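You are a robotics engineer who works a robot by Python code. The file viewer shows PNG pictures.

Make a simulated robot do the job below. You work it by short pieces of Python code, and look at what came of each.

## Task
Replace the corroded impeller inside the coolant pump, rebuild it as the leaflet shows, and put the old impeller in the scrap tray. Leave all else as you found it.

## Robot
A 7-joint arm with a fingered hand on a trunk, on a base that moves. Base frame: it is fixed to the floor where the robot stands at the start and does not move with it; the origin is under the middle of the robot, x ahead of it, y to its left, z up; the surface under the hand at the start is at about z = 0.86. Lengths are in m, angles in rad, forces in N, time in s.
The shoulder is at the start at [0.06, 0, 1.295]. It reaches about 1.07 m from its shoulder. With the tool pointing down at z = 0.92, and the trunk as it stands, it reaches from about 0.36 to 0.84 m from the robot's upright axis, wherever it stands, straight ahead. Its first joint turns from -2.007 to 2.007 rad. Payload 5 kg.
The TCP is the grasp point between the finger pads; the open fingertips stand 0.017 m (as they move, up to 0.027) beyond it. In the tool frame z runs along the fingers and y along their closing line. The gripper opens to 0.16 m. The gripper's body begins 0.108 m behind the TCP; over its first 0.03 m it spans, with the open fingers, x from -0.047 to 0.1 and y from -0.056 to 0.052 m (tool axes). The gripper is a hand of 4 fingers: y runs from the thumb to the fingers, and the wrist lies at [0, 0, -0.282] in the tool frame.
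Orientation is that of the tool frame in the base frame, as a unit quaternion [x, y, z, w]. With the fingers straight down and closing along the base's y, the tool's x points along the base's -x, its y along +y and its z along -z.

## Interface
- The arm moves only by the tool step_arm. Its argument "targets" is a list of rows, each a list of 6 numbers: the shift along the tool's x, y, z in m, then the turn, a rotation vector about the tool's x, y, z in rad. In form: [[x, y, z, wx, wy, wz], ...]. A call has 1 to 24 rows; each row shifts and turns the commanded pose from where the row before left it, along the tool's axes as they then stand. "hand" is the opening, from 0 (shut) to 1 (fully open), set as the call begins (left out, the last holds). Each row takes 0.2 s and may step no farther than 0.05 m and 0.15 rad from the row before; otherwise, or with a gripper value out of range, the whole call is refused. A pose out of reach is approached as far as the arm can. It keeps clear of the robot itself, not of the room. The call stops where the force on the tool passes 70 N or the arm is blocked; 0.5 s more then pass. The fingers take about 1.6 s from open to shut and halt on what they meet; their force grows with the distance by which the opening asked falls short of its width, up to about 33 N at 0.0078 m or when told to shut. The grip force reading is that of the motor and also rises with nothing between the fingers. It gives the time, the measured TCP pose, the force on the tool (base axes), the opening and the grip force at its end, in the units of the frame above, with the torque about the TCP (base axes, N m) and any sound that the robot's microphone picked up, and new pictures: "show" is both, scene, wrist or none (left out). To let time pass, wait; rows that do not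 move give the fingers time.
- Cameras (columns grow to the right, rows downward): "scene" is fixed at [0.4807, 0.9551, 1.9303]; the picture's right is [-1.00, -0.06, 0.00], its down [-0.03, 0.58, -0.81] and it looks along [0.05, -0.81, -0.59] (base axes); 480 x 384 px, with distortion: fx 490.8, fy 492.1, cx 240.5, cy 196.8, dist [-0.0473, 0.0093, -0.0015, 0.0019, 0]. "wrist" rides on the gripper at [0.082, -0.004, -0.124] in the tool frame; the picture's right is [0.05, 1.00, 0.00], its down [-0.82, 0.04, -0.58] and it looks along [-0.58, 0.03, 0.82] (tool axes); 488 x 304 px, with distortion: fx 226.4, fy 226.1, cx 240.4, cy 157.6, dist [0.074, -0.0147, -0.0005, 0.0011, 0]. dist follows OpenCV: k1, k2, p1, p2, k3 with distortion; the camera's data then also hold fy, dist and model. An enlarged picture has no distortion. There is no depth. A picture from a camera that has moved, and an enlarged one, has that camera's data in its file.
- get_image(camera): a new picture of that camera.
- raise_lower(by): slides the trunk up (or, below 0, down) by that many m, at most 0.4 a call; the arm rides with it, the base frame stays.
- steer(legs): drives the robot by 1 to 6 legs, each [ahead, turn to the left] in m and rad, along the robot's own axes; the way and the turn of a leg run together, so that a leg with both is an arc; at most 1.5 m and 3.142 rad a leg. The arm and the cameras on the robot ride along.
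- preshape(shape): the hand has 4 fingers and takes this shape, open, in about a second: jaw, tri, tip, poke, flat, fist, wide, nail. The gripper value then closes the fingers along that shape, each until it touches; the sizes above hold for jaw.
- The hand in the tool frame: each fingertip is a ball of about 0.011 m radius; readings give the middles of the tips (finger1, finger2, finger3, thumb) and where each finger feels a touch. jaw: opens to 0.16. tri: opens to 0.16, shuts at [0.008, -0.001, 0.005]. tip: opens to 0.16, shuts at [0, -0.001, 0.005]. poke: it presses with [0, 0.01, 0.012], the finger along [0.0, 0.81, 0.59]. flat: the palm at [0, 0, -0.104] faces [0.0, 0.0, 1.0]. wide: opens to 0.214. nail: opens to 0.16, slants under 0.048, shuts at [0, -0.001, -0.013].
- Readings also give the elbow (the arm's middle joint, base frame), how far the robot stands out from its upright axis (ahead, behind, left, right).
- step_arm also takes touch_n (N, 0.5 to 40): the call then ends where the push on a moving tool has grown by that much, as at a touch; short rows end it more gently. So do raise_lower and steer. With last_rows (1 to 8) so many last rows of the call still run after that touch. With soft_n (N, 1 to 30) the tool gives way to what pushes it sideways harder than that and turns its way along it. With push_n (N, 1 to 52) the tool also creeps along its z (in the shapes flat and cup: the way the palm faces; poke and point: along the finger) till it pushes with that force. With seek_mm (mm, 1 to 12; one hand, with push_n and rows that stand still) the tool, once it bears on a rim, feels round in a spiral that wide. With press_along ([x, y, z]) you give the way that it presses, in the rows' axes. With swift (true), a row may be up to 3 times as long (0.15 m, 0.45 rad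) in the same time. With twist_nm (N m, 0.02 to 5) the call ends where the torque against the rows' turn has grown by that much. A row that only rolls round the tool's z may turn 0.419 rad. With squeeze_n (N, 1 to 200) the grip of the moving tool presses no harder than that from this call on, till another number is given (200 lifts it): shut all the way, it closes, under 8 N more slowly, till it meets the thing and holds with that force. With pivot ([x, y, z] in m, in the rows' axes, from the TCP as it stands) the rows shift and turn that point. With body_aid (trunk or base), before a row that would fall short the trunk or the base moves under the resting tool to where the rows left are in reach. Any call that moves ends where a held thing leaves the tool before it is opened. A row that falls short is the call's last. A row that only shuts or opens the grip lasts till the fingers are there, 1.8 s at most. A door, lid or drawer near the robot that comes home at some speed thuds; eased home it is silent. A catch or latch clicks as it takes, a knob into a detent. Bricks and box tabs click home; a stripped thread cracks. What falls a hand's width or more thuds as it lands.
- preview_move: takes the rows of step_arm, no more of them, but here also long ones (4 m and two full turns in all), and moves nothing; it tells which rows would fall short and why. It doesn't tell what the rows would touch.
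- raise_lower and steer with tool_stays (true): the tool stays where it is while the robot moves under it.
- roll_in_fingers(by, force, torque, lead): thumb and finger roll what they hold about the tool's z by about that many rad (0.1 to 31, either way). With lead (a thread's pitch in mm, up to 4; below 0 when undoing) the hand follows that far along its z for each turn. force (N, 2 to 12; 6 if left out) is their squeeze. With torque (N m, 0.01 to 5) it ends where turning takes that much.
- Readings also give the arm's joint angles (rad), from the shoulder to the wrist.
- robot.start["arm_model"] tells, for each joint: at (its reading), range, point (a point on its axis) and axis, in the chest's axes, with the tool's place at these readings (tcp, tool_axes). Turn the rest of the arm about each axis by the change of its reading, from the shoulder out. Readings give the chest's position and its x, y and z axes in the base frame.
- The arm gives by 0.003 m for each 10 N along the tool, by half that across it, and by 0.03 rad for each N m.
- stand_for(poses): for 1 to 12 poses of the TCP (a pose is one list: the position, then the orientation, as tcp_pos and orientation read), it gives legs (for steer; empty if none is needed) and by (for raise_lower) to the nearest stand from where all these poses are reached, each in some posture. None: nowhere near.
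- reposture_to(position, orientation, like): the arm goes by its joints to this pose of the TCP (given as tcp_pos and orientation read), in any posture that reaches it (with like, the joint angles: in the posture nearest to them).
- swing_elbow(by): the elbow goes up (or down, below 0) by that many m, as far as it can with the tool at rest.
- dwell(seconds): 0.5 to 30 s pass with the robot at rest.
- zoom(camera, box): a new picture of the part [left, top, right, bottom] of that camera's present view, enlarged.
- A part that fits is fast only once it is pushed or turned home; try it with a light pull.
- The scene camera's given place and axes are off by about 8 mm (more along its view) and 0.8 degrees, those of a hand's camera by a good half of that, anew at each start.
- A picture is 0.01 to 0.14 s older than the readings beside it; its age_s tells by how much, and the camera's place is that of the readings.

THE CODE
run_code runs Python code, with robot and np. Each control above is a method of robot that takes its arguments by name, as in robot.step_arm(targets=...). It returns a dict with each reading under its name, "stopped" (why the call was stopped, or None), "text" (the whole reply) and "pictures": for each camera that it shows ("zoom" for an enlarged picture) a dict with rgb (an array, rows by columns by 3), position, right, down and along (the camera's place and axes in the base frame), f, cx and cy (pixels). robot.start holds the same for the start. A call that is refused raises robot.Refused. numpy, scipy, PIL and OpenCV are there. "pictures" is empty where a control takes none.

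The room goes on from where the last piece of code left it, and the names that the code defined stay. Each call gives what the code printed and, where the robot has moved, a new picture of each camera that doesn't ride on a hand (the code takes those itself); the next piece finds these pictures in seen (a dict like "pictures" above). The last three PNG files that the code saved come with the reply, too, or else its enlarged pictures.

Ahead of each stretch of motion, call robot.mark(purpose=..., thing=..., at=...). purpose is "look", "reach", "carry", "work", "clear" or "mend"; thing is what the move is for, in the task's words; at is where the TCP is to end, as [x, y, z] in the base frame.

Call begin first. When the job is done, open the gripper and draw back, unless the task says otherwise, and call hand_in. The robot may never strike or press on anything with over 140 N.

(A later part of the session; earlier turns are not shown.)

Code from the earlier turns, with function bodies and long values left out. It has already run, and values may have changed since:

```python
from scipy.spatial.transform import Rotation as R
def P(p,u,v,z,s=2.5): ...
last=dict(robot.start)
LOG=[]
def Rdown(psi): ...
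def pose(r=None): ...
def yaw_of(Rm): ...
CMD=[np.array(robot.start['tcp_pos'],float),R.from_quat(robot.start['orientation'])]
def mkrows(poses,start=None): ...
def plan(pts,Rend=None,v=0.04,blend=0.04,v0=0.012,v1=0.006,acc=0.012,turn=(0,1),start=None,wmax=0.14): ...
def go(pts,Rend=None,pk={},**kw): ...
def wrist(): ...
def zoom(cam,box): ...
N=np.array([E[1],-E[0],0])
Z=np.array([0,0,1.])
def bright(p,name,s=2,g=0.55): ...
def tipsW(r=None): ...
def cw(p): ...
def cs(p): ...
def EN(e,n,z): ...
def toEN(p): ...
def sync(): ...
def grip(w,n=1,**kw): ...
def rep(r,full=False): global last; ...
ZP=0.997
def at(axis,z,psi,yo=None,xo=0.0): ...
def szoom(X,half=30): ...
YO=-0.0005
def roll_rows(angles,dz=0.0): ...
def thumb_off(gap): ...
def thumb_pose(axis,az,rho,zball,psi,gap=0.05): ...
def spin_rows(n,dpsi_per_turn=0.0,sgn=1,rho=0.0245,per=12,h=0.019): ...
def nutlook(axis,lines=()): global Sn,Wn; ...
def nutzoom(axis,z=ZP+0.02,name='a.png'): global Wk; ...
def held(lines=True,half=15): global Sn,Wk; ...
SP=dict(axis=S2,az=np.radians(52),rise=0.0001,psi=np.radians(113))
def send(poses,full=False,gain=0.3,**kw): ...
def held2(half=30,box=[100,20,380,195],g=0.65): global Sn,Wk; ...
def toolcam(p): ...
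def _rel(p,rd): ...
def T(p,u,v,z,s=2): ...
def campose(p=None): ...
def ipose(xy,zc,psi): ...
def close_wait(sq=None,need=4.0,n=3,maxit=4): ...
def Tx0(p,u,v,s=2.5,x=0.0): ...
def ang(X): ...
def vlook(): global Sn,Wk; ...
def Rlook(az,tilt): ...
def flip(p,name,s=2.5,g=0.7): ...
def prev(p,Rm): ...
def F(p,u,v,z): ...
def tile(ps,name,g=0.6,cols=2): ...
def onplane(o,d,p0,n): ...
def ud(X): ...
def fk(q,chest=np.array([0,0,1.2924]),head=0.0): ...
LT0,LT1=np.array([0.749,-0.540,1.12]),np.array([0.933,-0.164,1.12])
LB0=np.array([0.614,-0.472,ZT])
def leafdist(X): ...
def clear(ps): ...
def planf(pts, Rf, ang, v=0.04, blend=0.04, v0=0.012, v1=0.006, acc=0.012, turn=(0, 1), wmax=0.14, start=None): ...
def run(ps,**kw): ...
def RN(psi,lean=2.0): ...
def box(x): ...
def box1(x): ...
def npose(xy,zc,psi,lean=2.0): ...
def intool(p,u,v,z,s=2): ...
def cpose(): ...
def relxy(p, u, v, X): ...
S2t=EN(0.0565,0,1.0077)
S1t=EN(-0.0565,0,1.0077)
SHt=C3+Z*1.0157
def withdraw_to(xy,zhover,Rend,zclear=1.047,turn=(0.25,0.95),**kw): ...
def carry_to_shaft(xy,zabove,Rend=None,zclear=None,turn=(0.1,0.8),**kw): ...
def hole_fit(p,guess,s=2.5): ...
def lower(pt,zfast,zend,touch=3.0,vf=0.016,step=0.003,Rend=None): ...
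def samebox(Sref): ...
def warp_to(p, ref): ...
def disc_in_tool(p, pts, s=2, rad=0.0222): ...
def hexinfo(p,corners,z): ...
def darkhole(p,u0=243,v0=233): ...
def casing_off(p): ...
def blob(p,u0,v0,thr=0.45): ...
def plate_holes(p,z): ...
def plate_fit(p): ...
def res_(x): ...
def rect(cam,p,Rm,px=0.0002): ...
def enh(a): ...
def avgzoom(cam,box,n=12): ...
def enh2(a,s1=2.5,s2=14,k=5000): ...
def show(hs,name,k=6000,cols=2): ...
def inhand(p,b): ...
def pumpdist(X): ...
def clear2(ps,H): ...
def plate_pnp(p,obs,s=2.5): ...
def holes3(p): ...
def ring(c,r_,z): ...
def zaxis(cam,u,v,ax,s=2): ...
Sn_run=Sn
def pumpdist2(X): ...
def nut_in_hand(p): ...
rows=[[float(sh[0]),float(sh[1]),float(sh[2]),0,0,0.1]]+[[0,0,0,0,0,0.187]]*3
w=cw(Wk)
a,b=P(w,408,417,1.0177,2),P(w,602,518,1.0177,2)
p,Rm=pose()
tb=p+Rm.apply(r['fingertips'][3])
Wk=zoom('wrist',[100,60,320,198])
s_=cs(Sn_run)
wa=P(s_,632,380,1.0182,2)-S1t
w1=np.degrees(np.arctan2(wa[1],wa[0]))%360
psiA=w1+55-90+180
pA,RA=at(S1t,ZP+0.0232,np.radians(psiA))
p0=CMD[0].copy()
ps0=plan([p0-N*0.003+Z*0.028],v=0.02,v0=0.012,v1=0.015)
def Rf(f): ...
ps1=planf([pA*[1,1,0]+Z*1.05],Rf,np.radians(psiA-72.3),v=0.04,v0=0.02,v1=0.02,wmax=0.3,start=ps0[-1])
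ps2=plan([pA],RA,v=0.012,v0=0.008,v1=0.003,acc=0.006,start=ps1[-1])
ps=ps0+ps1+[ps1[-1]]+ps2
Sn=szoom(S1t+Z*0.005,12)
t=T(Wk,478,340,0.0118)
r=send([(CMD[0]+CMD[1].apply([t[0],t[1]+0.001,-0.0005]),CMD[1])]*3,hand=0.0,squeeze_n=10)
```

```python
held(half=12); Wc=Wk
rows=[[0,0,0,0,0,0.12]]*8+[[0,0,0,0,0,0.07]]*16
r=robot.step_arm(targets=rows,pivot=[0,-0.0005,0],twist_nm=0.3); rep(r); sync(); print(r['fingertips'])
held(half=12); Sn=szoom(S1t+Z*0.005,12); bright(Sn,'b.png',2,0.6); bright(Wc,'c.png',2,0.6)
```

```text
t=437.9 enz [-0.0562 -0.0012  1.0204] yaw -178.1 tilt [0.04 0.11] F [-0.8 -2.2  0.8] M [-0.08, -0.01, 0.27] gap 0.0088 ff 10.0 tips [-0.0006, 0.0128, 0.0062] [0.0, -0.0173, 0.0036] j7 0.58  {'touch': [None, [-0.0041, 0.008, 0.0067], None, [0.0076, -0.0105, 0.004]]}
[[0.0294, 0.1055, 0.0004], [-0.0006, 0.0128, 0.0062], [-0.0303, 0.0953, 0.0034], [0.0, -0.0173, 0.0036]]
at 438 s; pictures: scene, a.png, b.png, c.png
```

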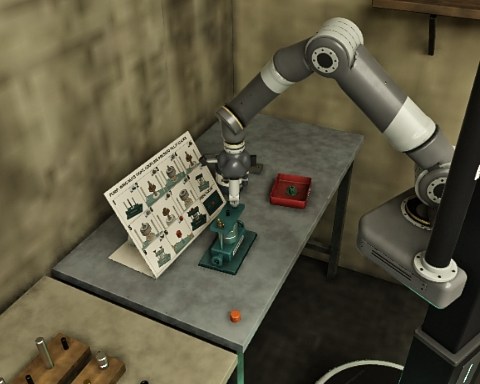

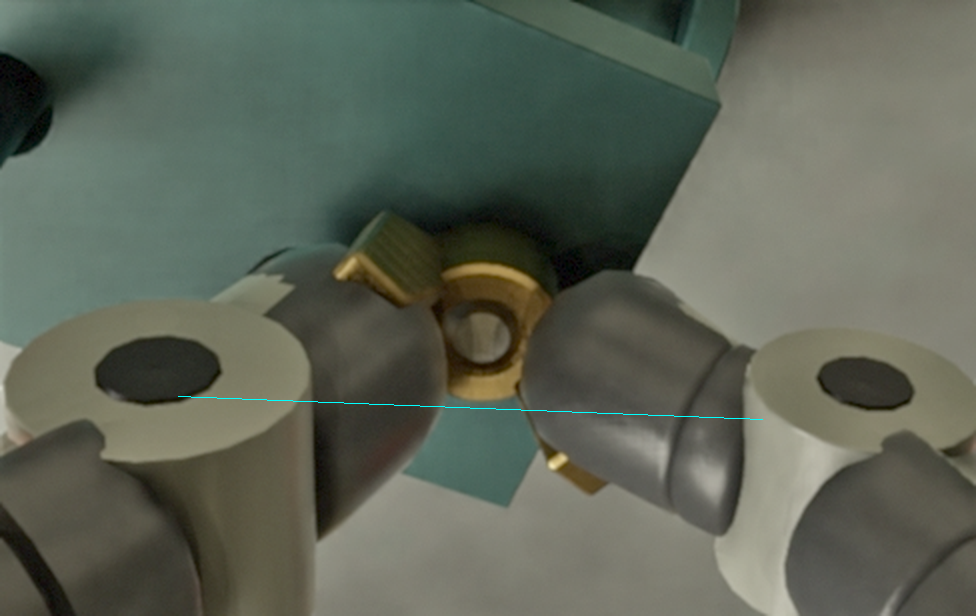

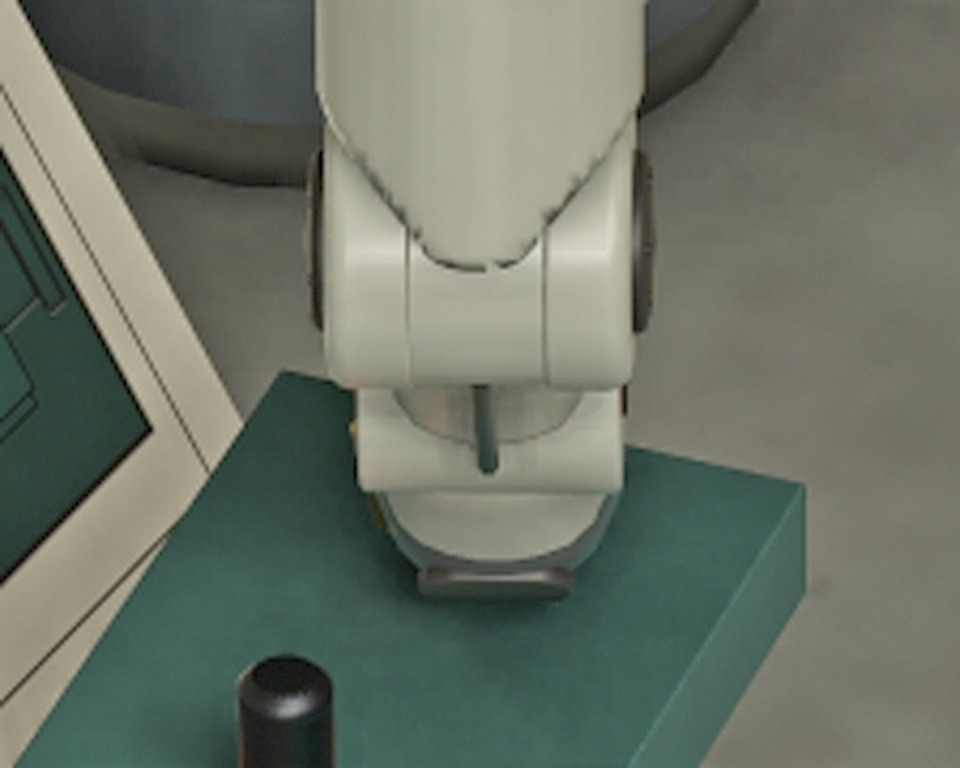

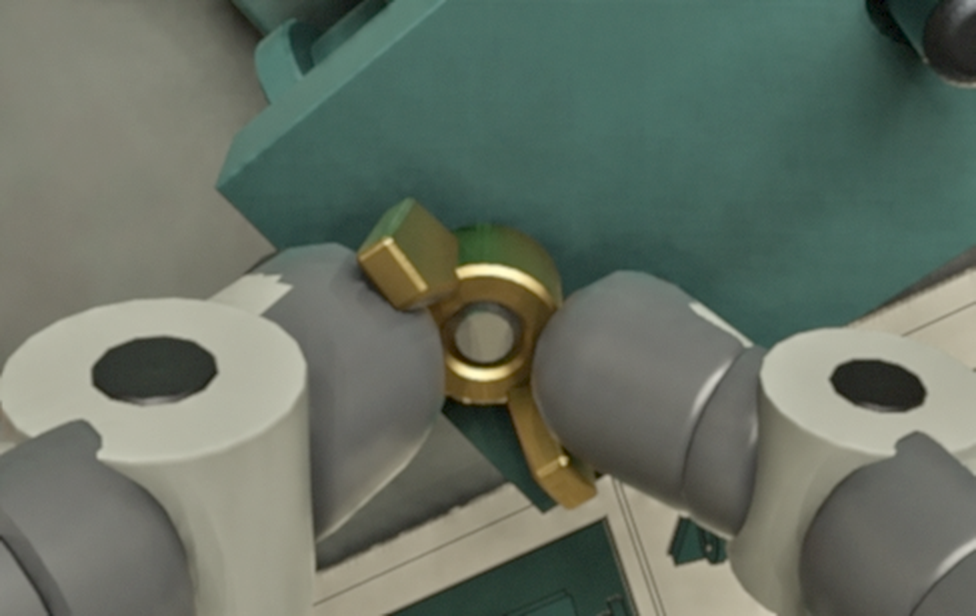

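```python
Wa_=Wk
rows=[[0,0,0,0,0,0.035]]*14
r=robot.step_arm(targets=rows,pivot=[0,-0.001,0],twist_nm=0.22,squeeze_n=18); rep(r); sync(); print(r['fingertips'])
held(half=12); bright(Wa_,'b.png',2,0.6)
```

```text
t=440.9 enz [-0.0556  0.      1.0191] yaw 154.2 tilt [-0.03 -0.34] F [ 0.9 -3.8  0. ] M [-0.08, 0.03, 0.42] gap 0.0093 ff 18.0 tips [-0.0006, 0.0128, 0.0062] [-0.0006, -0.0162, 0.0035] j7 0.95  {'touch': [None, [-0.0031, 0.0076, 0.0069], None, [0.006, -0.0101, 0.0035]]}
[[0.0305, 0.106, -0.0003], [-0.0006, 0.0128, 0.0062], [-0.0289, 0.0937, 0.0041], [-0.0006, -0.0162, 0.0035]]
at 441 s; pictures: scene, a.png, b.png
```

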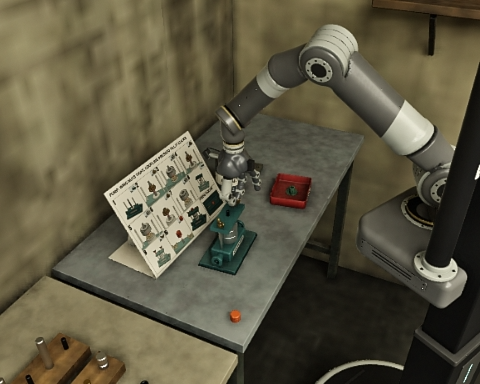

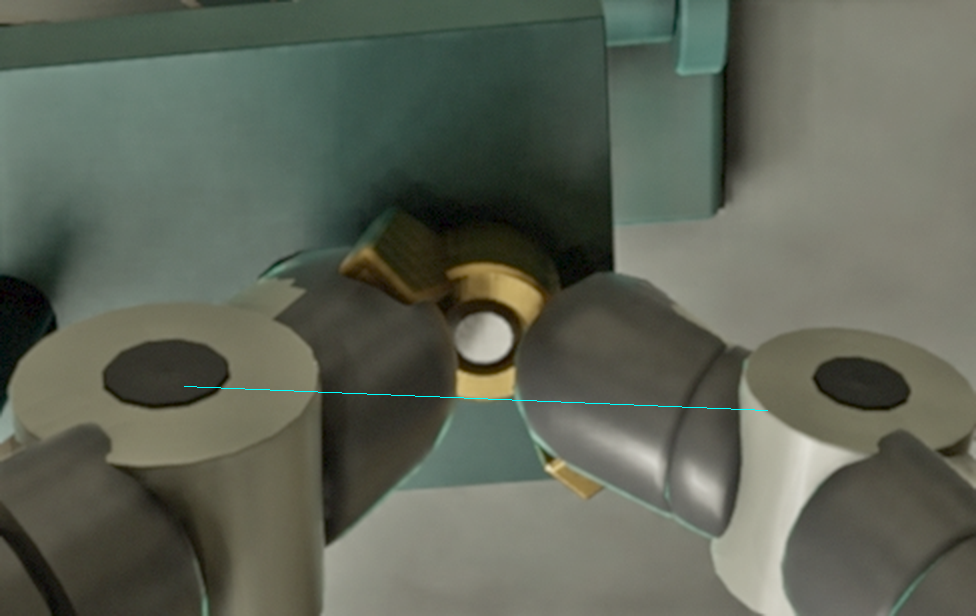

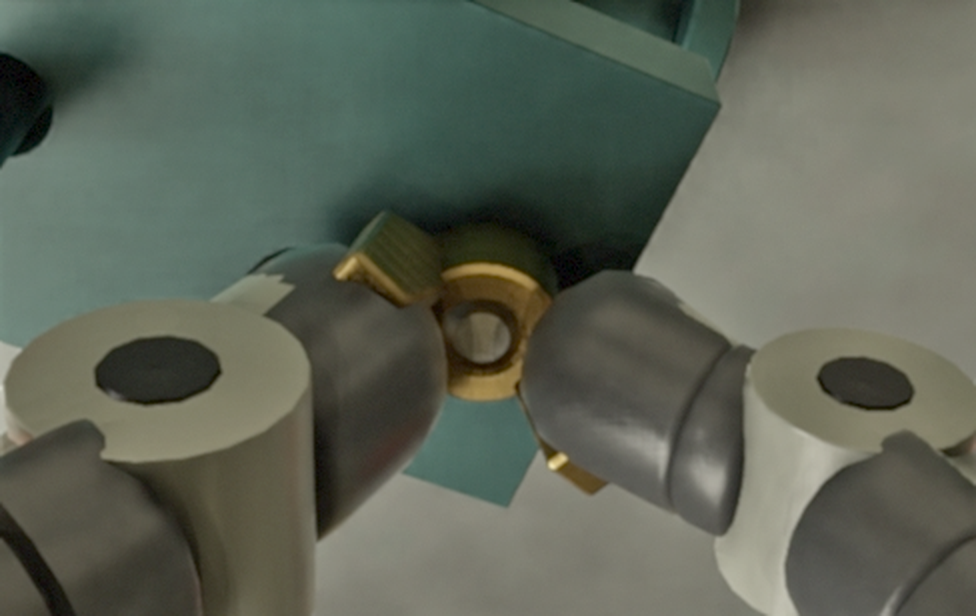

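```python
print(last['text'])
Wk=wrist(); bright(Wk,'a.png',2.5,0.6)
Sn=szoom(SHt,45); bright(Sn,'b.png',2.5,0.6)
print(YO)
```

```text
clock: 440.9
tcp_pos: [0.5729, -0.2898, 1.0191]
orientation: [0.975, -0.223, -0.003, 0.0]
ft_force: [-3.4, 2.0, 0.0]
moment: [-0.08, 0.03, 0.42]
finger_gap: 0.0093
finger_force: 18.0
shape: tip
fingertips: [[0.0305, 0.106, -0.0003], [-0.0006, 0.0128, 0.0062], [-0.0289, 0.0937, 0.0041], [-0.0006, -0.0162, 0.0035]]
touch: [-, [-0.0031, 0.0076, 0.0069], -, [0.006, -0.0101, 0.0035]]
joint angles: [-0.771, 0.74, -0.494, 1.733, 0.222, 0.925, 0.953]
elbow: [0.3536, -0.0787, 1.5551]
joints allow a turn about the tool's z of: [3.142, -4.887]
trunk travel left (down, up): [-0.901, 0.089]
robot x, y, heading: [0.0317, 0.0088, -0.874]
stands out: [0.68, 0.302, 0.345, 0.345]
chest position: [0.0306, 0.0138, 1.2927]
chest axes: [[0.6424, -0.7664, 0.0002], [0.7664, 0.6424, 0.0], [-0.0001, 0.0002, 1.0]]
-0.0005
at 441 s; pictures: a.png, b.png
```

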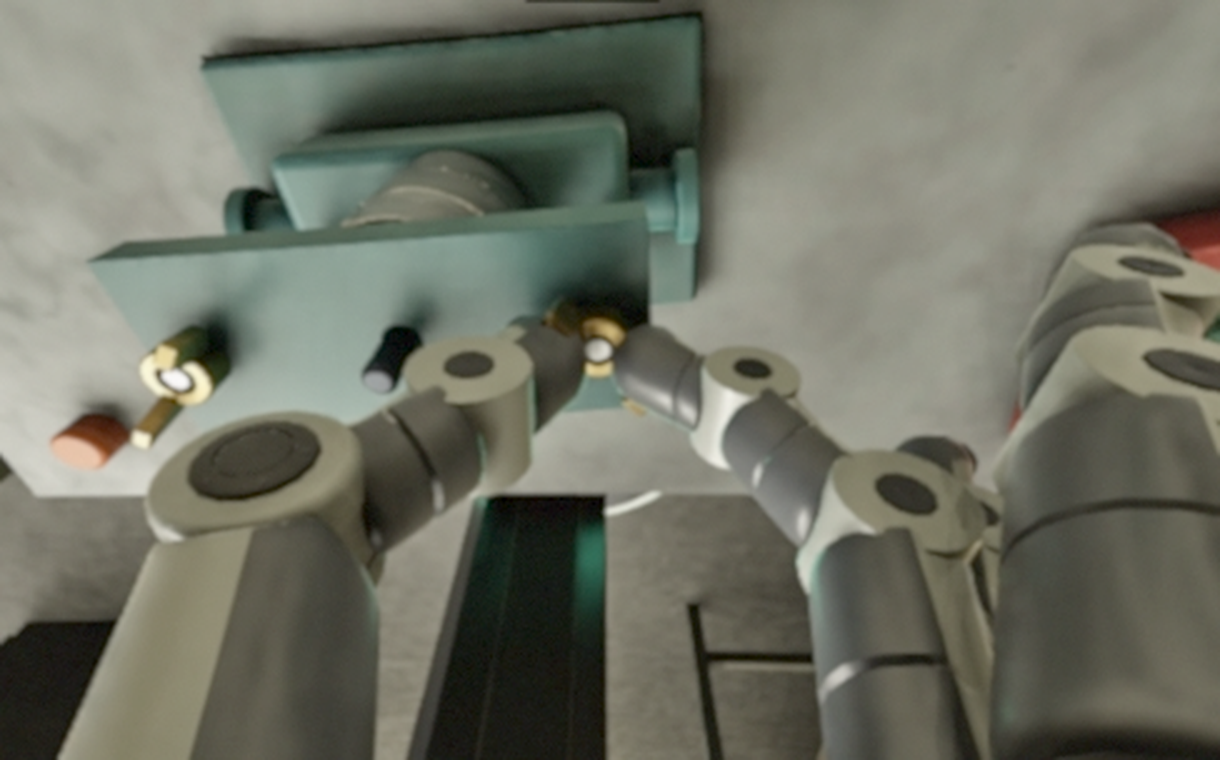

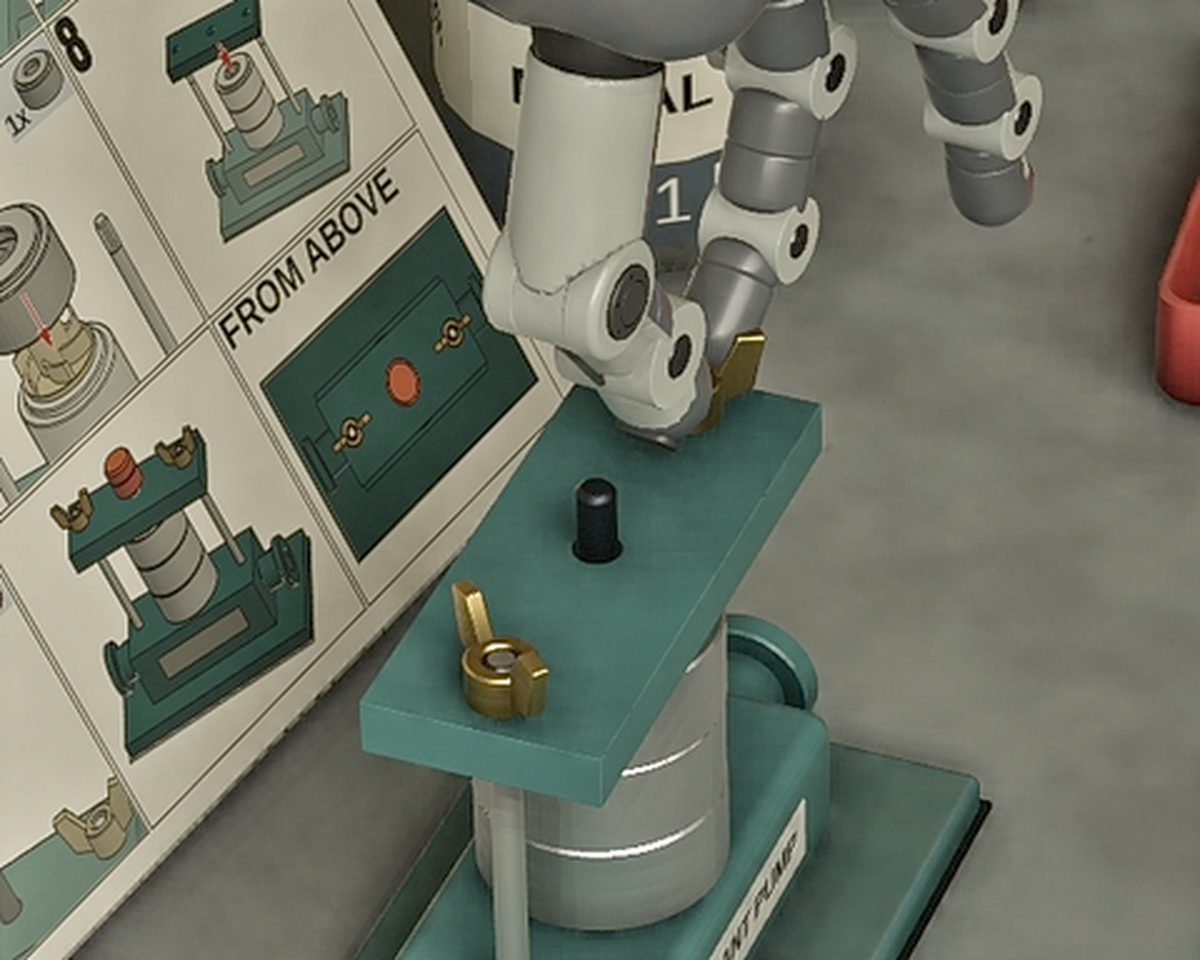

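```python
am=robot.start['arm_model']; print(am if not isinstance(am,dict) else {k:(v if k!='joints' else [j['range'] for j in v]) for k,v in am.items()})
p0,R0=pose()
ps=[(p0+Z*0.03,R0), at(S2t,1.05,np.radians(78)), at(S2t,ZP+0.0232,np.radians(78))]+[at(S2t,ZP+0.0232,np.radians(78-15*k)) for k in range(1,8)]
r=robot.preview_move(targets=mkrows(ps)); print(r['text'])
```

```text
{'at': [0.70162, 0.70546, -0.72449, 1.50866, 0.12846, 1.31842, 2.81452], 'range': [[-1.95477, 1.95477], [-0.31416, 2.70526], [-2.56563, 2.56563], [0.03491, 2.56563], [-2.86234, 2.86234], [-2.86234, 2.86234], [-3.00197, 3.00197]], 'point': [[0.06, 0.0001, -0.0999], [0.06, 0.0002, 0.0001], [0.1174, -0.0484, 0.0884], [0.2519, -0.1963, 0.2755], [0.2762, -0.3237, 0.2517], [0.2865, -0.5639, 0.1348], [0.2865, -0.5639, 0.0648]], 'axis': [[0.0, -0.0001, -1.0], [0.6454, 0.7638, -0.0001], [0.4952, -0.4184, 0.7614], [0.8687, 0.2463, -0.4297], [0.0385, -0.8985, -0.4372], [0.8201, -0.2782, -0.5001], [0.0, -0.0002, -1.0]], 'slides': [False, False, False, False, False, False, False], 'tcp': [0.2865, -0.5639, -0.1469], 'tool_axes': [[-1.0, -0.0001, 0.0], [-0.0001, 1.0, -0.0002], [0.0, -0.0002, -1.0]]}
would fall short: row 10 (row 10: the arm would meet the robot's body; short by 0.0 m and 0.175 rad; another posture of the arm reaches the last pose; with body_aid the robot looks for a place from which the rows are in reach)
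fingertips at the last pose, as now bent (base frame): [[0.63, -0.076, 1.022], [0.614, -0.172, 1.015], [0.678, -0.114, 1.018], [0.6, -0.197, 1.018]]
at 441 s; pictures: scene
```

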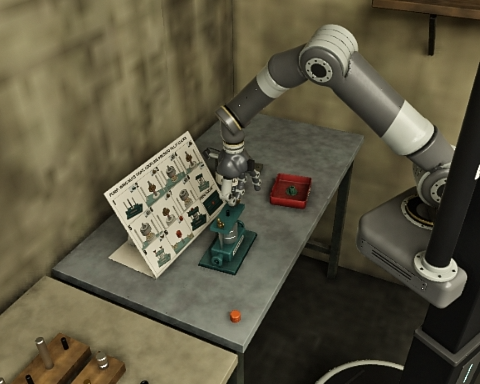

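```python
for r in LOG[-45:]:
    if 'fingertips' in r:
        t=r['fingertips']; print(r['clock'],r['shape'],r['finger_gap'],r['finger_force'],t[0],t[2],'yaw %.0f'%np.degrees(yaw_of(R.from_quat(r['orientation']))),r['moment'][2])
```

```text
327.3 jaw 0.0475 13.6 [0.0299, 0.0244, 0.0056] [-0.03, 0.0228, 0.0066] yaw 73 -0.02
330.9 jaw 0.0455 14.0 [0.0296, 0.0226, 0.0058] [-0.0306, 0.0217, 0.0054] yaw 73 -0.01
332.6 jaw 0.0455 13.8 [0.0296, 0.0226, 0.0058] [-0.0306, 0.0217, 0.0054] yaw 73 -0.01
334.1 jaw 0.0765 0.1 [0.0298, 0.0477, 0.0063] [-0.0296, 0.0476, 0.0063] yaw 73 -0.03
336.9 jaw 0.0764 0.0 [0.0298, 0.0477, 0.0063] [-0.0296, 0.0476, 0.0063] yaw 72 0.0
338.3 jaw 0.0764 0.1 [0.0298, 0.0477, 0.0063] [-0.0303, 0.0494, 0.0065] yaw 72 0.02
340.3 jaw 0.0524 19.8 [0.0302, 0.0355, 0.006] [-0.0305, 0.037, 0.0058] yaw 72 -0.01
343.0 jaw 0.0212 0.0 [0.0297, 0.0217, 0.0066] [-0.0298, 0.0208, 0.0064] yaw 73 0.0
347.7 jaw 0.1594 0.1 [0.0302, 0.0899, 0.0058] [-0.0304, 0.0908, 0.006] yaw -11 0.02
349.7 jaw 0.1594 0.0 [0.0302, 0.0899, 0.0058] [-0.0304, 0.0908, 0.006] yaw -11 0.0
351.8 jaw 0.1594 0.1 [0.0302, 0.0899, 0.0058] [-0.0304, 0.0908, 0.006] yaw -11 -0.01
353.7 jaw 0.1368 27.5 [0.0299, 0.0777, 0.0066] [-0.0298, 0.0778, 0.005] yaw -11 0.04
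355.5 jaw 0.1341 28.0 [0.0299, 0.0755, 0.0071] [-0.0304, 0.0759, 0.0076] yaw -11 0.02
360.3 jaw 0.1337 28.0 [0.0299, 0.0755, 0.0071] [-0.0302, 0.0762, 0.006] yaw -17 -0.01
363.3 jaw 0.1336 27.9 [0.0299, 0.0755, 0.0071] [-0.0302, 0.0762, 0.006] yaw -17 0.02
365.3 jaw 0.1599 0.0 [0.0299, 0.0904, 0.0058] [-0.0296, 0.0908, 0.0054] yaw -17 0.02
369.2 jaw 0.1599 0.0 [0.0299, 0.0904, 0.0058] [-0.0296, 0.0908, 0.0054] yaw -107 -0.02
370.1 tip 0.1601 0.0 [0.03, 0.1217, -0.0125] [-0.0297, 0.1212, -0.0123] yaw -107 0.02
372.6 tip 0.054 0.1 [0.0301, 0.1238, -0.0135] [-0.0299, 0.1233, -0.013] yaw -107 -0.02
373.5 tip 0.0445 0.0 [0.0302, 0.1207, -0.0117] [-0.0298, 0.1222, -0.0121] yaw -107 -0.01
375.2 tip 0.0337 6.9 [0.0301, 0.1034, 0.0014] [-0.03, 0.1047, 0.0003] yaw -107 0.0
379.0 tip 0.0333 7.4 [0.0297, 0.1, 0.0027] [-0.03, 0.0933, 0.0041] yaw -107 -0.04
381.2 tip 0.0333 6.7 [0.0297, 0.1, 0.0027] [-0.03, 0.0933, 0.0041] yaw -107 0.0
384.1 tip 0.0331 7.7 [0.0297, 0.1, 0.0027] [-0.03, 0.0933, 0.0041] yaw 72 0.04
385.6 tip 0.0494 0.2 [0.0296, 0.1238, -0.0138] [-0.0303, 0.1237, -0.0138] yaw 73 0.01
391.0 tip 0.0529 0.1 [0.0299, 0.1217, -0.0118] [-0.0295, 0.1254, -0.015] yaw 73 0.06
396.1 tip 0.0511 0.0 [0.0299, 0.1217, -0.0118] [-0.03, 0.124, -0.0137] yaw 73 0.05
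399.1 tip 0.0491 0.1 [0.0299, 0.1217, -0.0118] [-0.03, 0.124, -0.0137] yaw 72 -0.04
399.9 tip 0.0449 0.1 [0.0302, 0.1239, -0.0136] [-0.0307, 0.1229, -0.0131] yaw 72 -0.02
401.6 tip 0.034 6.7 [0.03, 0.1065, -0.0004] [-0.0293, 0.1042, 0.0014] yaw 72 0.01
404.6 tip 0.0338 7.0 [0.0297, 0.0982, 0.003] [-0.0296, 0.103, 0.0007] yaw 110 0.03
406.6 tip 0.0338 6.9 [0.0297, 0.0982, 0.003] [-0.0296, 0.103, 0.0007] yaw 110 0.01
407.9 tip 0.0333 6.7 [0.0297, 0.0982, 0.003] [-0.0298, 0.1011, 0.0029] yaw 72 0.05
409.4 tip 0.049 0.0 [0.0305, 0.121, -0.0123] [-0.0294, 0.123, -0.0143] yaw 72 0.0
414.7 tip 0.053 0.1 [0.0306, 0.1243, -0.0147] [-0.0291, 0.1238, -0.0148] yaw 73 0.06
420.0 tip 0.0519 0.1 [0.0306, 0.1243, -0.0147] [-0.0291, 0.1238, -0.0148] yaw 73 0.02
423.7 tip 0.0495 0.1 [0.0306, 0.1243, -0.0147] [-0.0291, 0.1238, -0.0148] yaw 72 0.01
428.1 tip 0.0501 0.1 [0.0306, 0.1243, -0.0147] [-0.0291, 0.1238, -0.0148] yaw -59 -0.03
429.2 tip 0.0253 0.1 [0.0306, 0.1243, -0.0147] [-0.0291, 0.1238, -0.0148] yaw -59 -0.03
430.1 tip 0.0103 4.5 [0.0301, 0.1233, -0.0133] [-0.0305, 0.1222, -0.0133] yaw -59 0.01
430.9 tip 0.0104 5.2 [0.0302, 0.1149, -0.0073] [-0.0299, 0.1111, -0.0029] yaw -59 -0.02
431.4 tip 0.0104 4.8 [0.0292, 0.113, -0.0045] [-0.0299, 0.1111, -0.0029] yaw -59 -0.01
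431.9 tip 0.0104 4.5 [0.0292, 0.113, -0.0045] [-0.0299, 0.1111, -0.0029] yaw -59 0.0
437.9 tip 0.0088 10.0 [0.0294, 0.1055, 0.0004] [-0.0303, 0.0953, 0.0034] yaw -178 0.27
440.9 tip 0.0093 18.0 [0.0305, 0.106, -0.0003] [-0.0289, 0.0937, 0.0041] yaw 154 0.42
at 441 s; pictures: none, as the robot has not moved
```

```python
a=P(cs(Sn),467,588,1.0172); b=P(cs(Sn),535,666,1.0172); d=b-a
print(toEN(a),toEN(b),'wing az',np.degrees(np.arctan2(d[1],d[0])),'mid',toEN((a+b)/2),'stud',toEN(P(cs(Sn),499,659,1.0077)),toEN(S2t))
TILT=np.radians(-14); Mt=np.array([0,-0.001,0.005])
def Rt(psi,tl=TILT): return Rdown(np.radians(psi))*R.from_euler('x',tl)
def att(axis,zm,psi):
    Rm=Rt(psi); return np.array([axis[0],axis[1],zm])-Rm.apply(Mt),Rm
p0,R0=pose()
ps=[(p0+Z*0.03,R0), att(S2t,1.045,258), att(S2t,1.0148,258)]+[att(S2t,1.0148,258-15*k) for k in range(1,9)]
r=robot.preview_move(targets=mkrows(ps)); print(r['text'])
for ps_ in (258,200,180,160,140):
    q,Rm=att(S2t,1.0148,ps_)
    print(ps_,[toEN(q+Rm.apply(t)).round(3) for t in ([-0.029,0.0935,0.004],[0.03,0.1,0.003],[0,0.0128,0.0062],[0,-0.0162,0.0035],[0.03,0.135,-0.014],[0.12,0,-0.13])])
```

```text
[0.0465 0.0124 1.0172] [ 0.0668 -0.0124  1.0172] wing az 123.02834996563278 mid [ 0.0566 -0.      1.0172] stud [0.0565 0.0008 1.0077] [0.0565 0.     1.0077]
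every row is in reach
fingertips at the last pose, as now bent (base frame): [[0.56, -0.279, 1.046], [0.598, -0.194, 1.018], [0.523, -0.231, 1.039], [0.618, -0.172, 1.014]]
258 [array([0.037, 0.094, 1.039]), array([0.096, 0.094, 1.041]), array([0.058, 0.014, 1.017]), array([ 0.055, -0.015,  1.013]), array([0.099, 0.124, 1.066]), array([ 0.173, -0.043,  1.146])]
200 [array([-0.034,  0.033,  1.039]), array([-0.002,  0.083,  1.041]), array([0.046, 0.008, 1.017]), array([ 0.068, -0.009,  1.013]), array([-0.026,  0.101,  1.066]), array([0.155, 0.076, 1.146])]
180 [array([-0.039,  0.   ,  1.039]), array([-0.027,  0.058,  1.041]), array([0.043, 0.004, 1.017]), array([ 0.071, -0.005,  1.013]), array([-0.056,  0.067,  1.066]), array([0.123, 0.105, 1.146])]
160 [array([-0.034, -0.033,  1.039]), array([-0.042,  0.026,  1.041]), array([ 0.043, -0.001,  1.017]), array([0.072, 0.001, 1.013]), array([-0.072,  0.025,  1.066]), array([0.083, 0.121, 1.146])]
140 [array([-0.017, -0.062,  1.039]), array([-0.045, -0.009,  1.041]), array([ 0.044, -0.005,  1.017]), array([0.07 , 0.006, 1.013]), array([-0.073, -0.021,  1.066]), array([0.04 , 0.123, 1.146])]
at 441 s; pictures: scene
```

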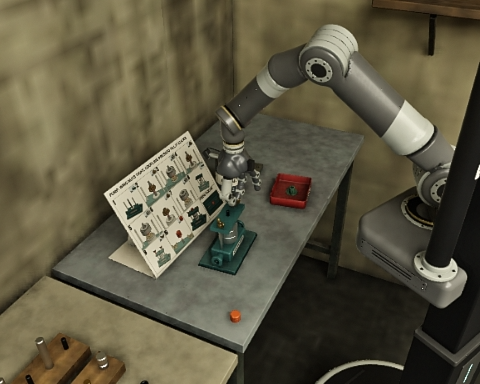

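```python
Sz=szoom(S2t,12); bright(Sz,'a.png',2,0.6)
Sl=zoom('scene',[85,115,265,290]); bright(Sl,'b.png',2,0.7)
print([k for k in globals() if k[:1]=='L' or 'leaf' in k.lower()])
```

```text
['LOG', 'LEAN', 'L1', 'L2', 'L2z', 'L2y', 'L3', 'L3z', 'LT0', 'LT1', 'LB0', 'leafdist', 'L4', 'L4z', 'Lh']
at 441 s; pictures: a.png, b.png
```

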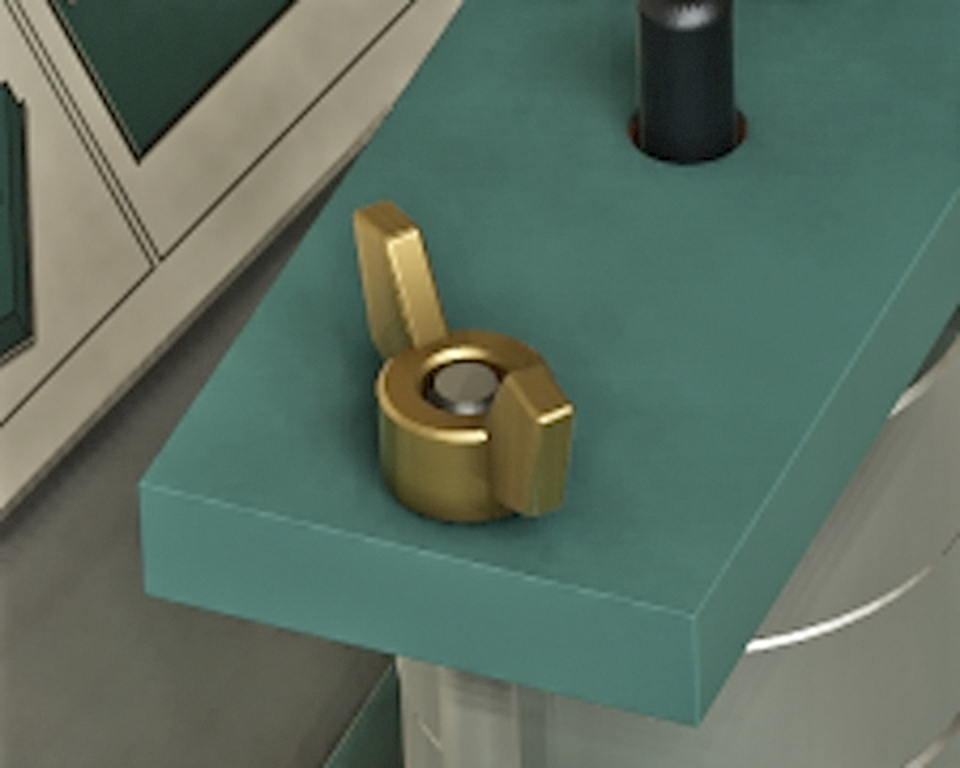

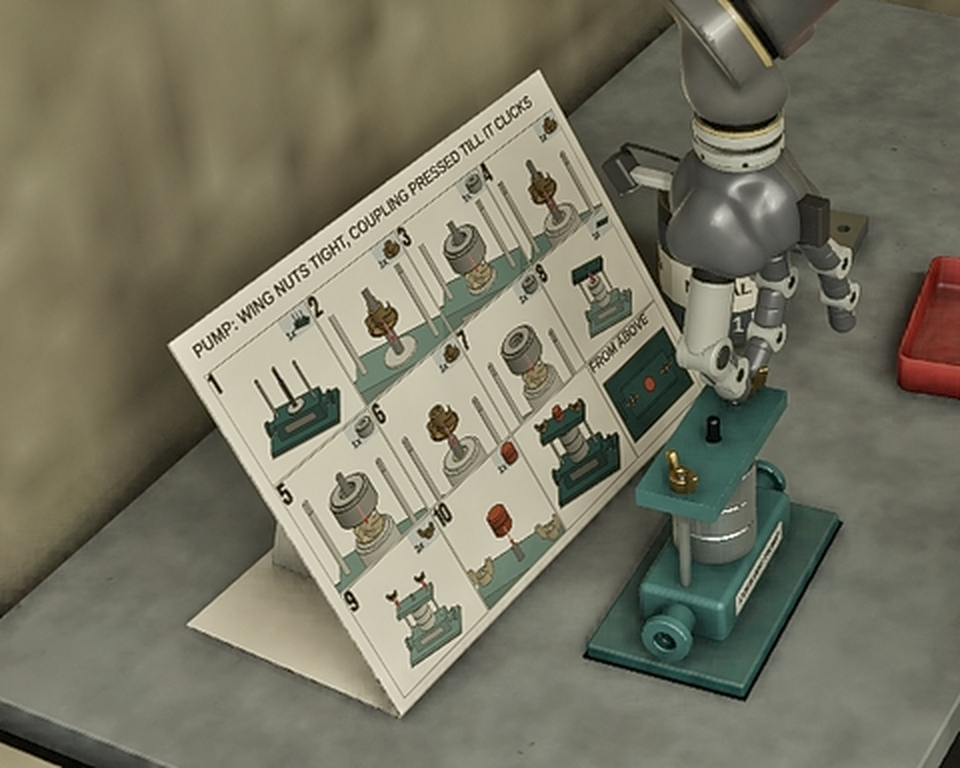

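```python
print(toEN(LT0),toEN(LT1),toEN(LB0))
a=P(cs(Sz),372,208,1.0174,2); b=P(cs(Sz),555,411,1.0174,2); d=b-a
print(toEN(a),toEN(b),'wing az',np.degrees(np.arctan2(d[1],d[0])),'span',np.linalg.norm(d),'mid',toEN((a+b)/2),'stud',toEN(P(cs(Sz),465,382,1.0077,2)))
for ps_ in (275,268,258,240,200,160):
    q,Rm=att(S2t,1.0148,ps_)
    print(ps_,[np.round(leafdist(q+Rm.apply(t)),3) for t in ([0.03,0.124,-0.014],[-0.03,0.124,-0.014],[0.03,0.11,-0.05],[0.12,0,-0.13])])
```

```text
[-0.2408  0.2435  1.12  ] [0.1732 0.3052 1.12  ] [-0.2168  0.0943  0.8585]
[0.0456 0.0142 1.0174] [ 0.0683 -0.0143  1.0174] wing az 123.81717339794729 span 0.036425896248552435 mid [ 0.057  -0.      1.0174] stud [0.0563 0.0004 1.0077]
275 [np.float64(0.142), np.float64(0.115), np.float64(0.174), np.float64(0.334)]
268 [np.float64(0.134), np.float64(0.112), np.float64(0.167), np.float64(0.324)]
258 [np.float64(0.124), np.float64(0.111), np.float64(0.158), np.float64(0.308)]
240 [np.float64(0.113), np.float64(0.116), np.float64(0.148), np.float64(0.277)]
200 [np.float64(0.124), np.float64(0.16), np.float64(0.154), np.float64(0.204)]
160 [np.float64(0.179), np.float64(0.23), np.float64(0.197), np.float64(0.156)]
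at 441 s; pictures: none, as the robot has not moved
```

```python
p0,R0=pose(); sync()
robot.mark(purpose='clear',thing='wing nut',at=[float(x) for x in p0+Z*0.03])
grip(0.024,1,squeeze_n=200)
PS2=269
q,Rm=att(S2t,1.0148,PS2)
robot.mark(purpose='reach',thing='wing nut',at=[float(x) for x in q])
top=1.052
r=go([np.array([p0[0],p0[1],top]),np.array([q[0],q[1],top]),q+Z*0.016],Rm,pk=dict(v=0.03,v0=0.008,blend=0.012,turn=(0.16,0.9)))
held2(20,[160,70,320,190])
```

```text
t=442.4 enz [-0.0558  0.0006  1.019 ] yaw 153.8 tilt [ 0.1  -0.24] F [ 0.4 -1.7  0.6] M [-0.05, 0.0, -0.01] gap 0.026 ff 0.1 tips [0.0003, 0.0229, 0.0058] [0.0003, -0.0245, 0.0041] j7 0.96  {}
t=446.2 enz [0.0546 0.0019 1.0364] yaw -91.5 tilt [ 3.85 13.53] F [-0.2 -0.2  0.4] M [0.01, -0.01, 0.01] gap 0.0259 ff 0.1 tips [0.0003, 0.0229, 0.0058] [0.0003, -0.0245, 0.0041] j7 -0.44  {}
at 446 s; pictures: scene, a.png, b.png
```

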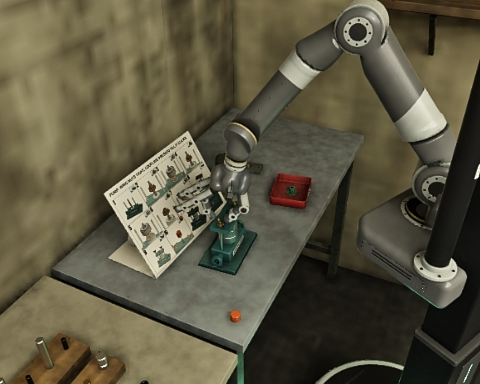

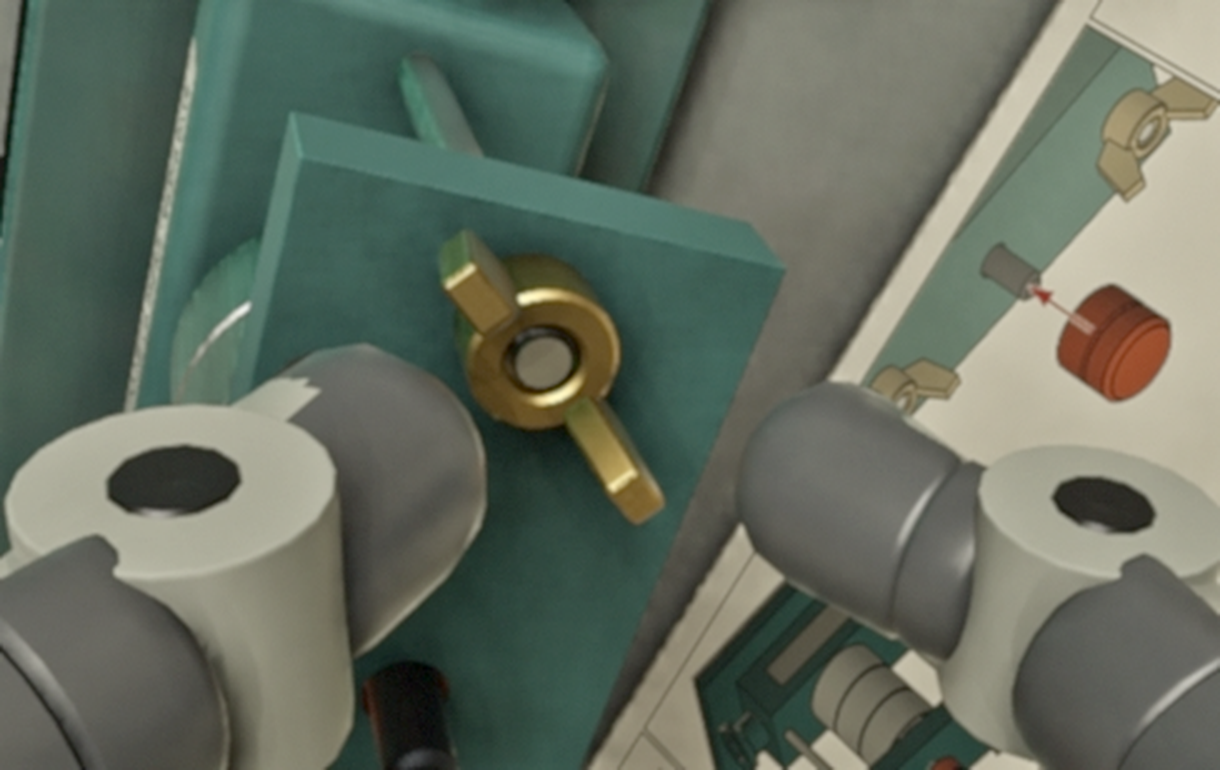

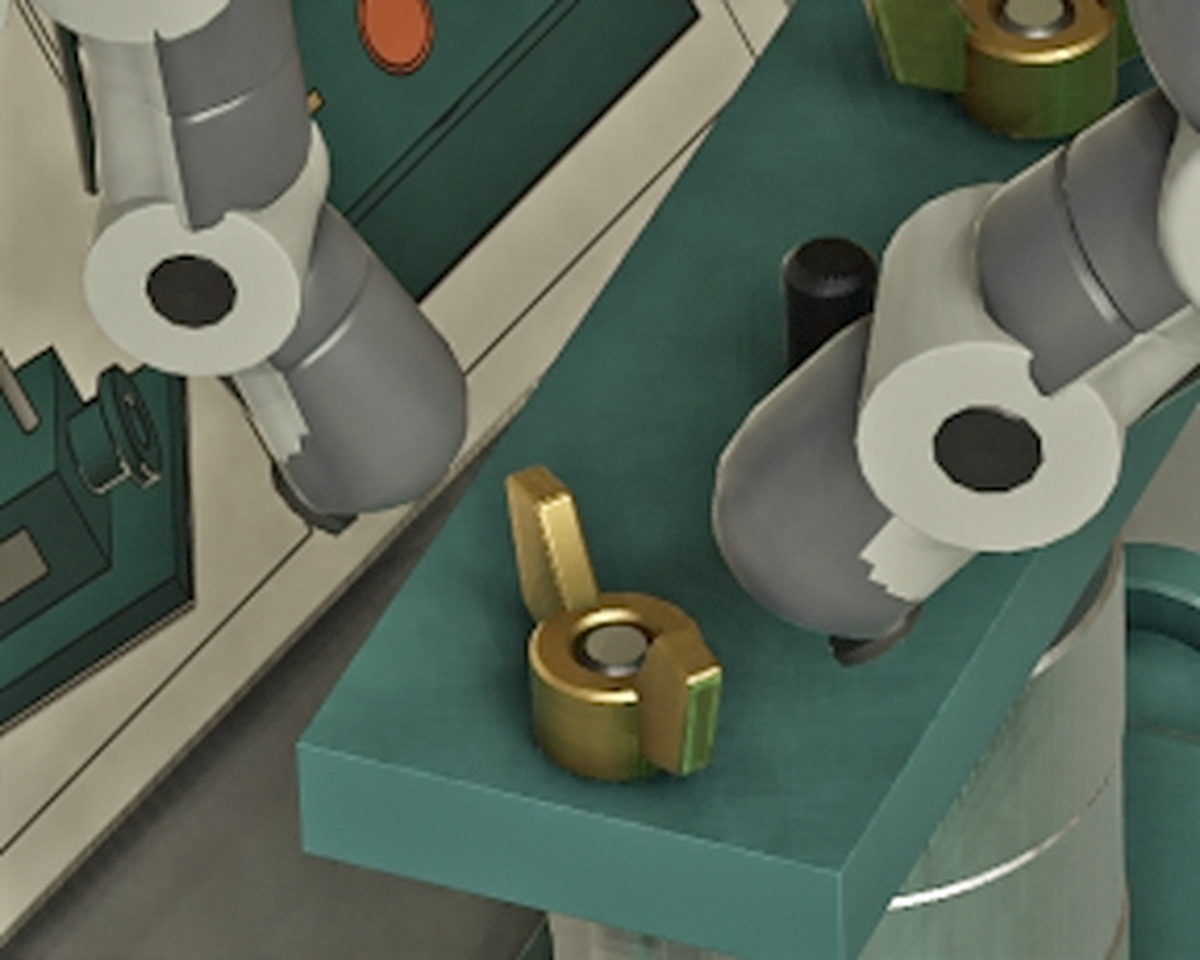

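```python
sync(); print('stud by wrist cam',toEN(P(cw(Wk),543,360,1.0077)))
q,Rm=att(S2t,1.0152,PS2)
p0=CMD[0].copy()
ps=[(q+Z*0.011,Rm),(q+Z*0.007,Rm),(q+Z*0.0035,Rm),(q+Z*0.001,Rm),(q,Rm)]
r=send(ps,touch_n=2.5)
if not r['stopped']:
    q2,_=att(S2t,1.0146,PS2)
    r=send([(q2,Rm)]*3,hand=0,squeeze_n=10)
    print(r['touch'])
held2(20,[160,70,320,190])
```

```text
stud by wrist cam [0.0573 0.0009 1.0077]
t=448.1 enz [ 0.0567 -0.0018  1.0236] yaw -91.0 tilt [ 4.07 13.22] F [-0.8 -0.6  3.2] M [0.01, 0.06, 0.01] gap 0.026 ff 0.1 tips [0.0003, 0.0229, 0.0058] [0.0003, -0.0245, 0.0041] j7 -0.44 STOP:stopped in row 5: the force on the tool changed by as much as was asked; the commanded pose now lies on the row's line, as far along as the tool got {'stopped in row 5': "the force on the tool changed by as much as was asked; the commanded pose now lies on the row's line, as far along as the tool got"}
   >> stopped in row 5: the force on the tool changed by as much as was asked; the commanded pose now lies on the row's line, as far along as the tool got
at 449 s; pictures: scene, a.png, b.png
```

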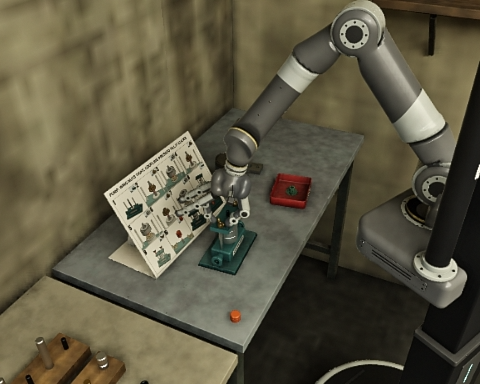

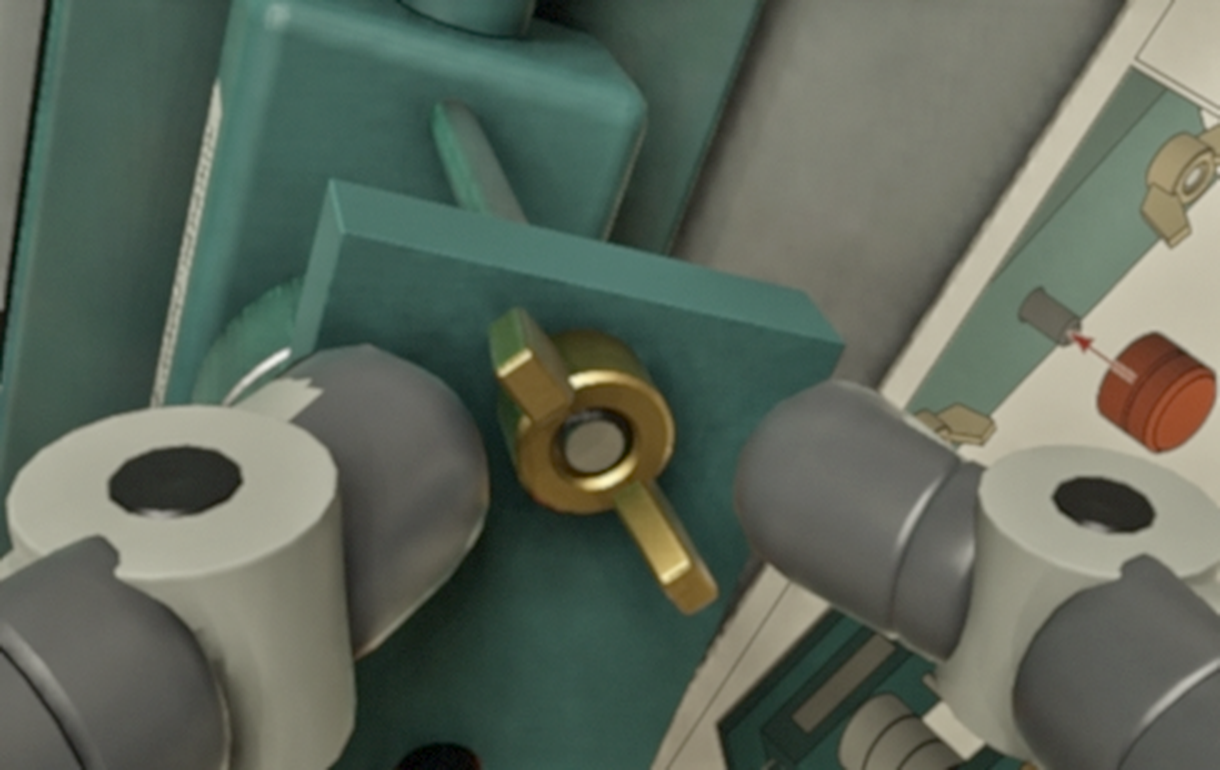

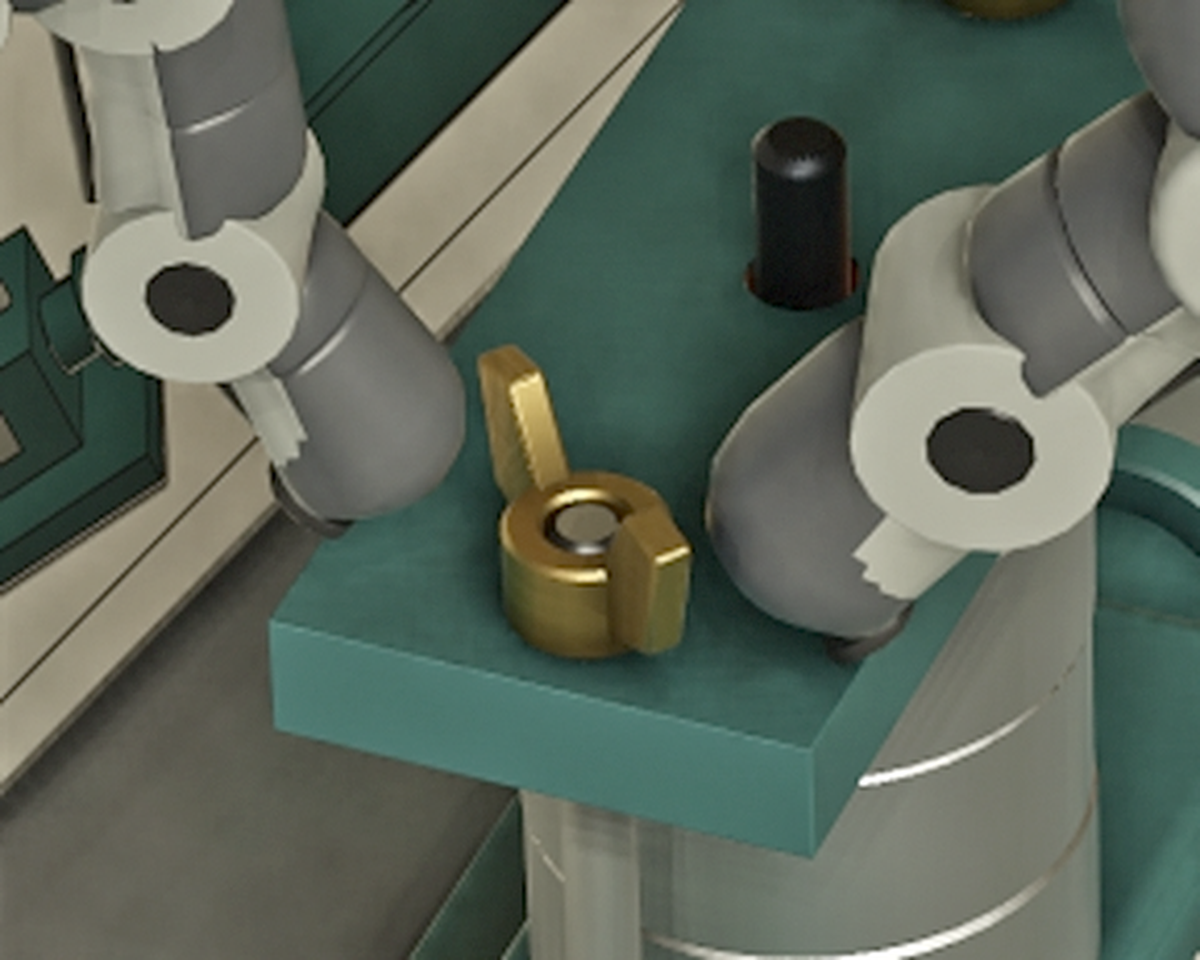

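```python
sync()
AX2=EN(0.0568,0.0004,0)
q1,Rm=att(AX2,1.0190,PS2); q2,_=att(AX2,1.0176,PS2)
print(toEN(q1),toEN(q2))
r=send([(q1,Rm),((q1+q2)/2,Rm),(q2,Rm)],hand=0,squeeze_n=10)
print(r['touch'],r['fingertips'])
held2(20,[160,70,320,190])
```

```text
[0.0567 0.0002 1.0241] [0.0567 0.0002 1.0227]
t=451.2 enz [0.0584 0.0013 1.0222] yaw -91.0 tilt [ 4.02 13.32] F [ 0.8 -0.1  2.8] M [-0.04, -0.02, 0.05] gap 0.0081 ff 9.2 tips [0.0001, 0.0063, 0.0049] [-0.0001, -0.0193, 0.0035] j7 -0.44  {'touch': [None, [-0.0018, 0.0032, 0.0154], None, [0.0011, -0.0125, 0.0099]]}
[None, [-0.0018, 0.0032, 0.0154], None, [0.0011, -0.0125, 0.0099]] [[0.0299, 0.1172, -0.0082], [0.0001, 0.0063, 0.0049], [-0.0307, 0.1183, -0.0087], [-0.0001, -0.0193, 0.0035]]
at 451 s; pictures: scene, a.png, b.png
```

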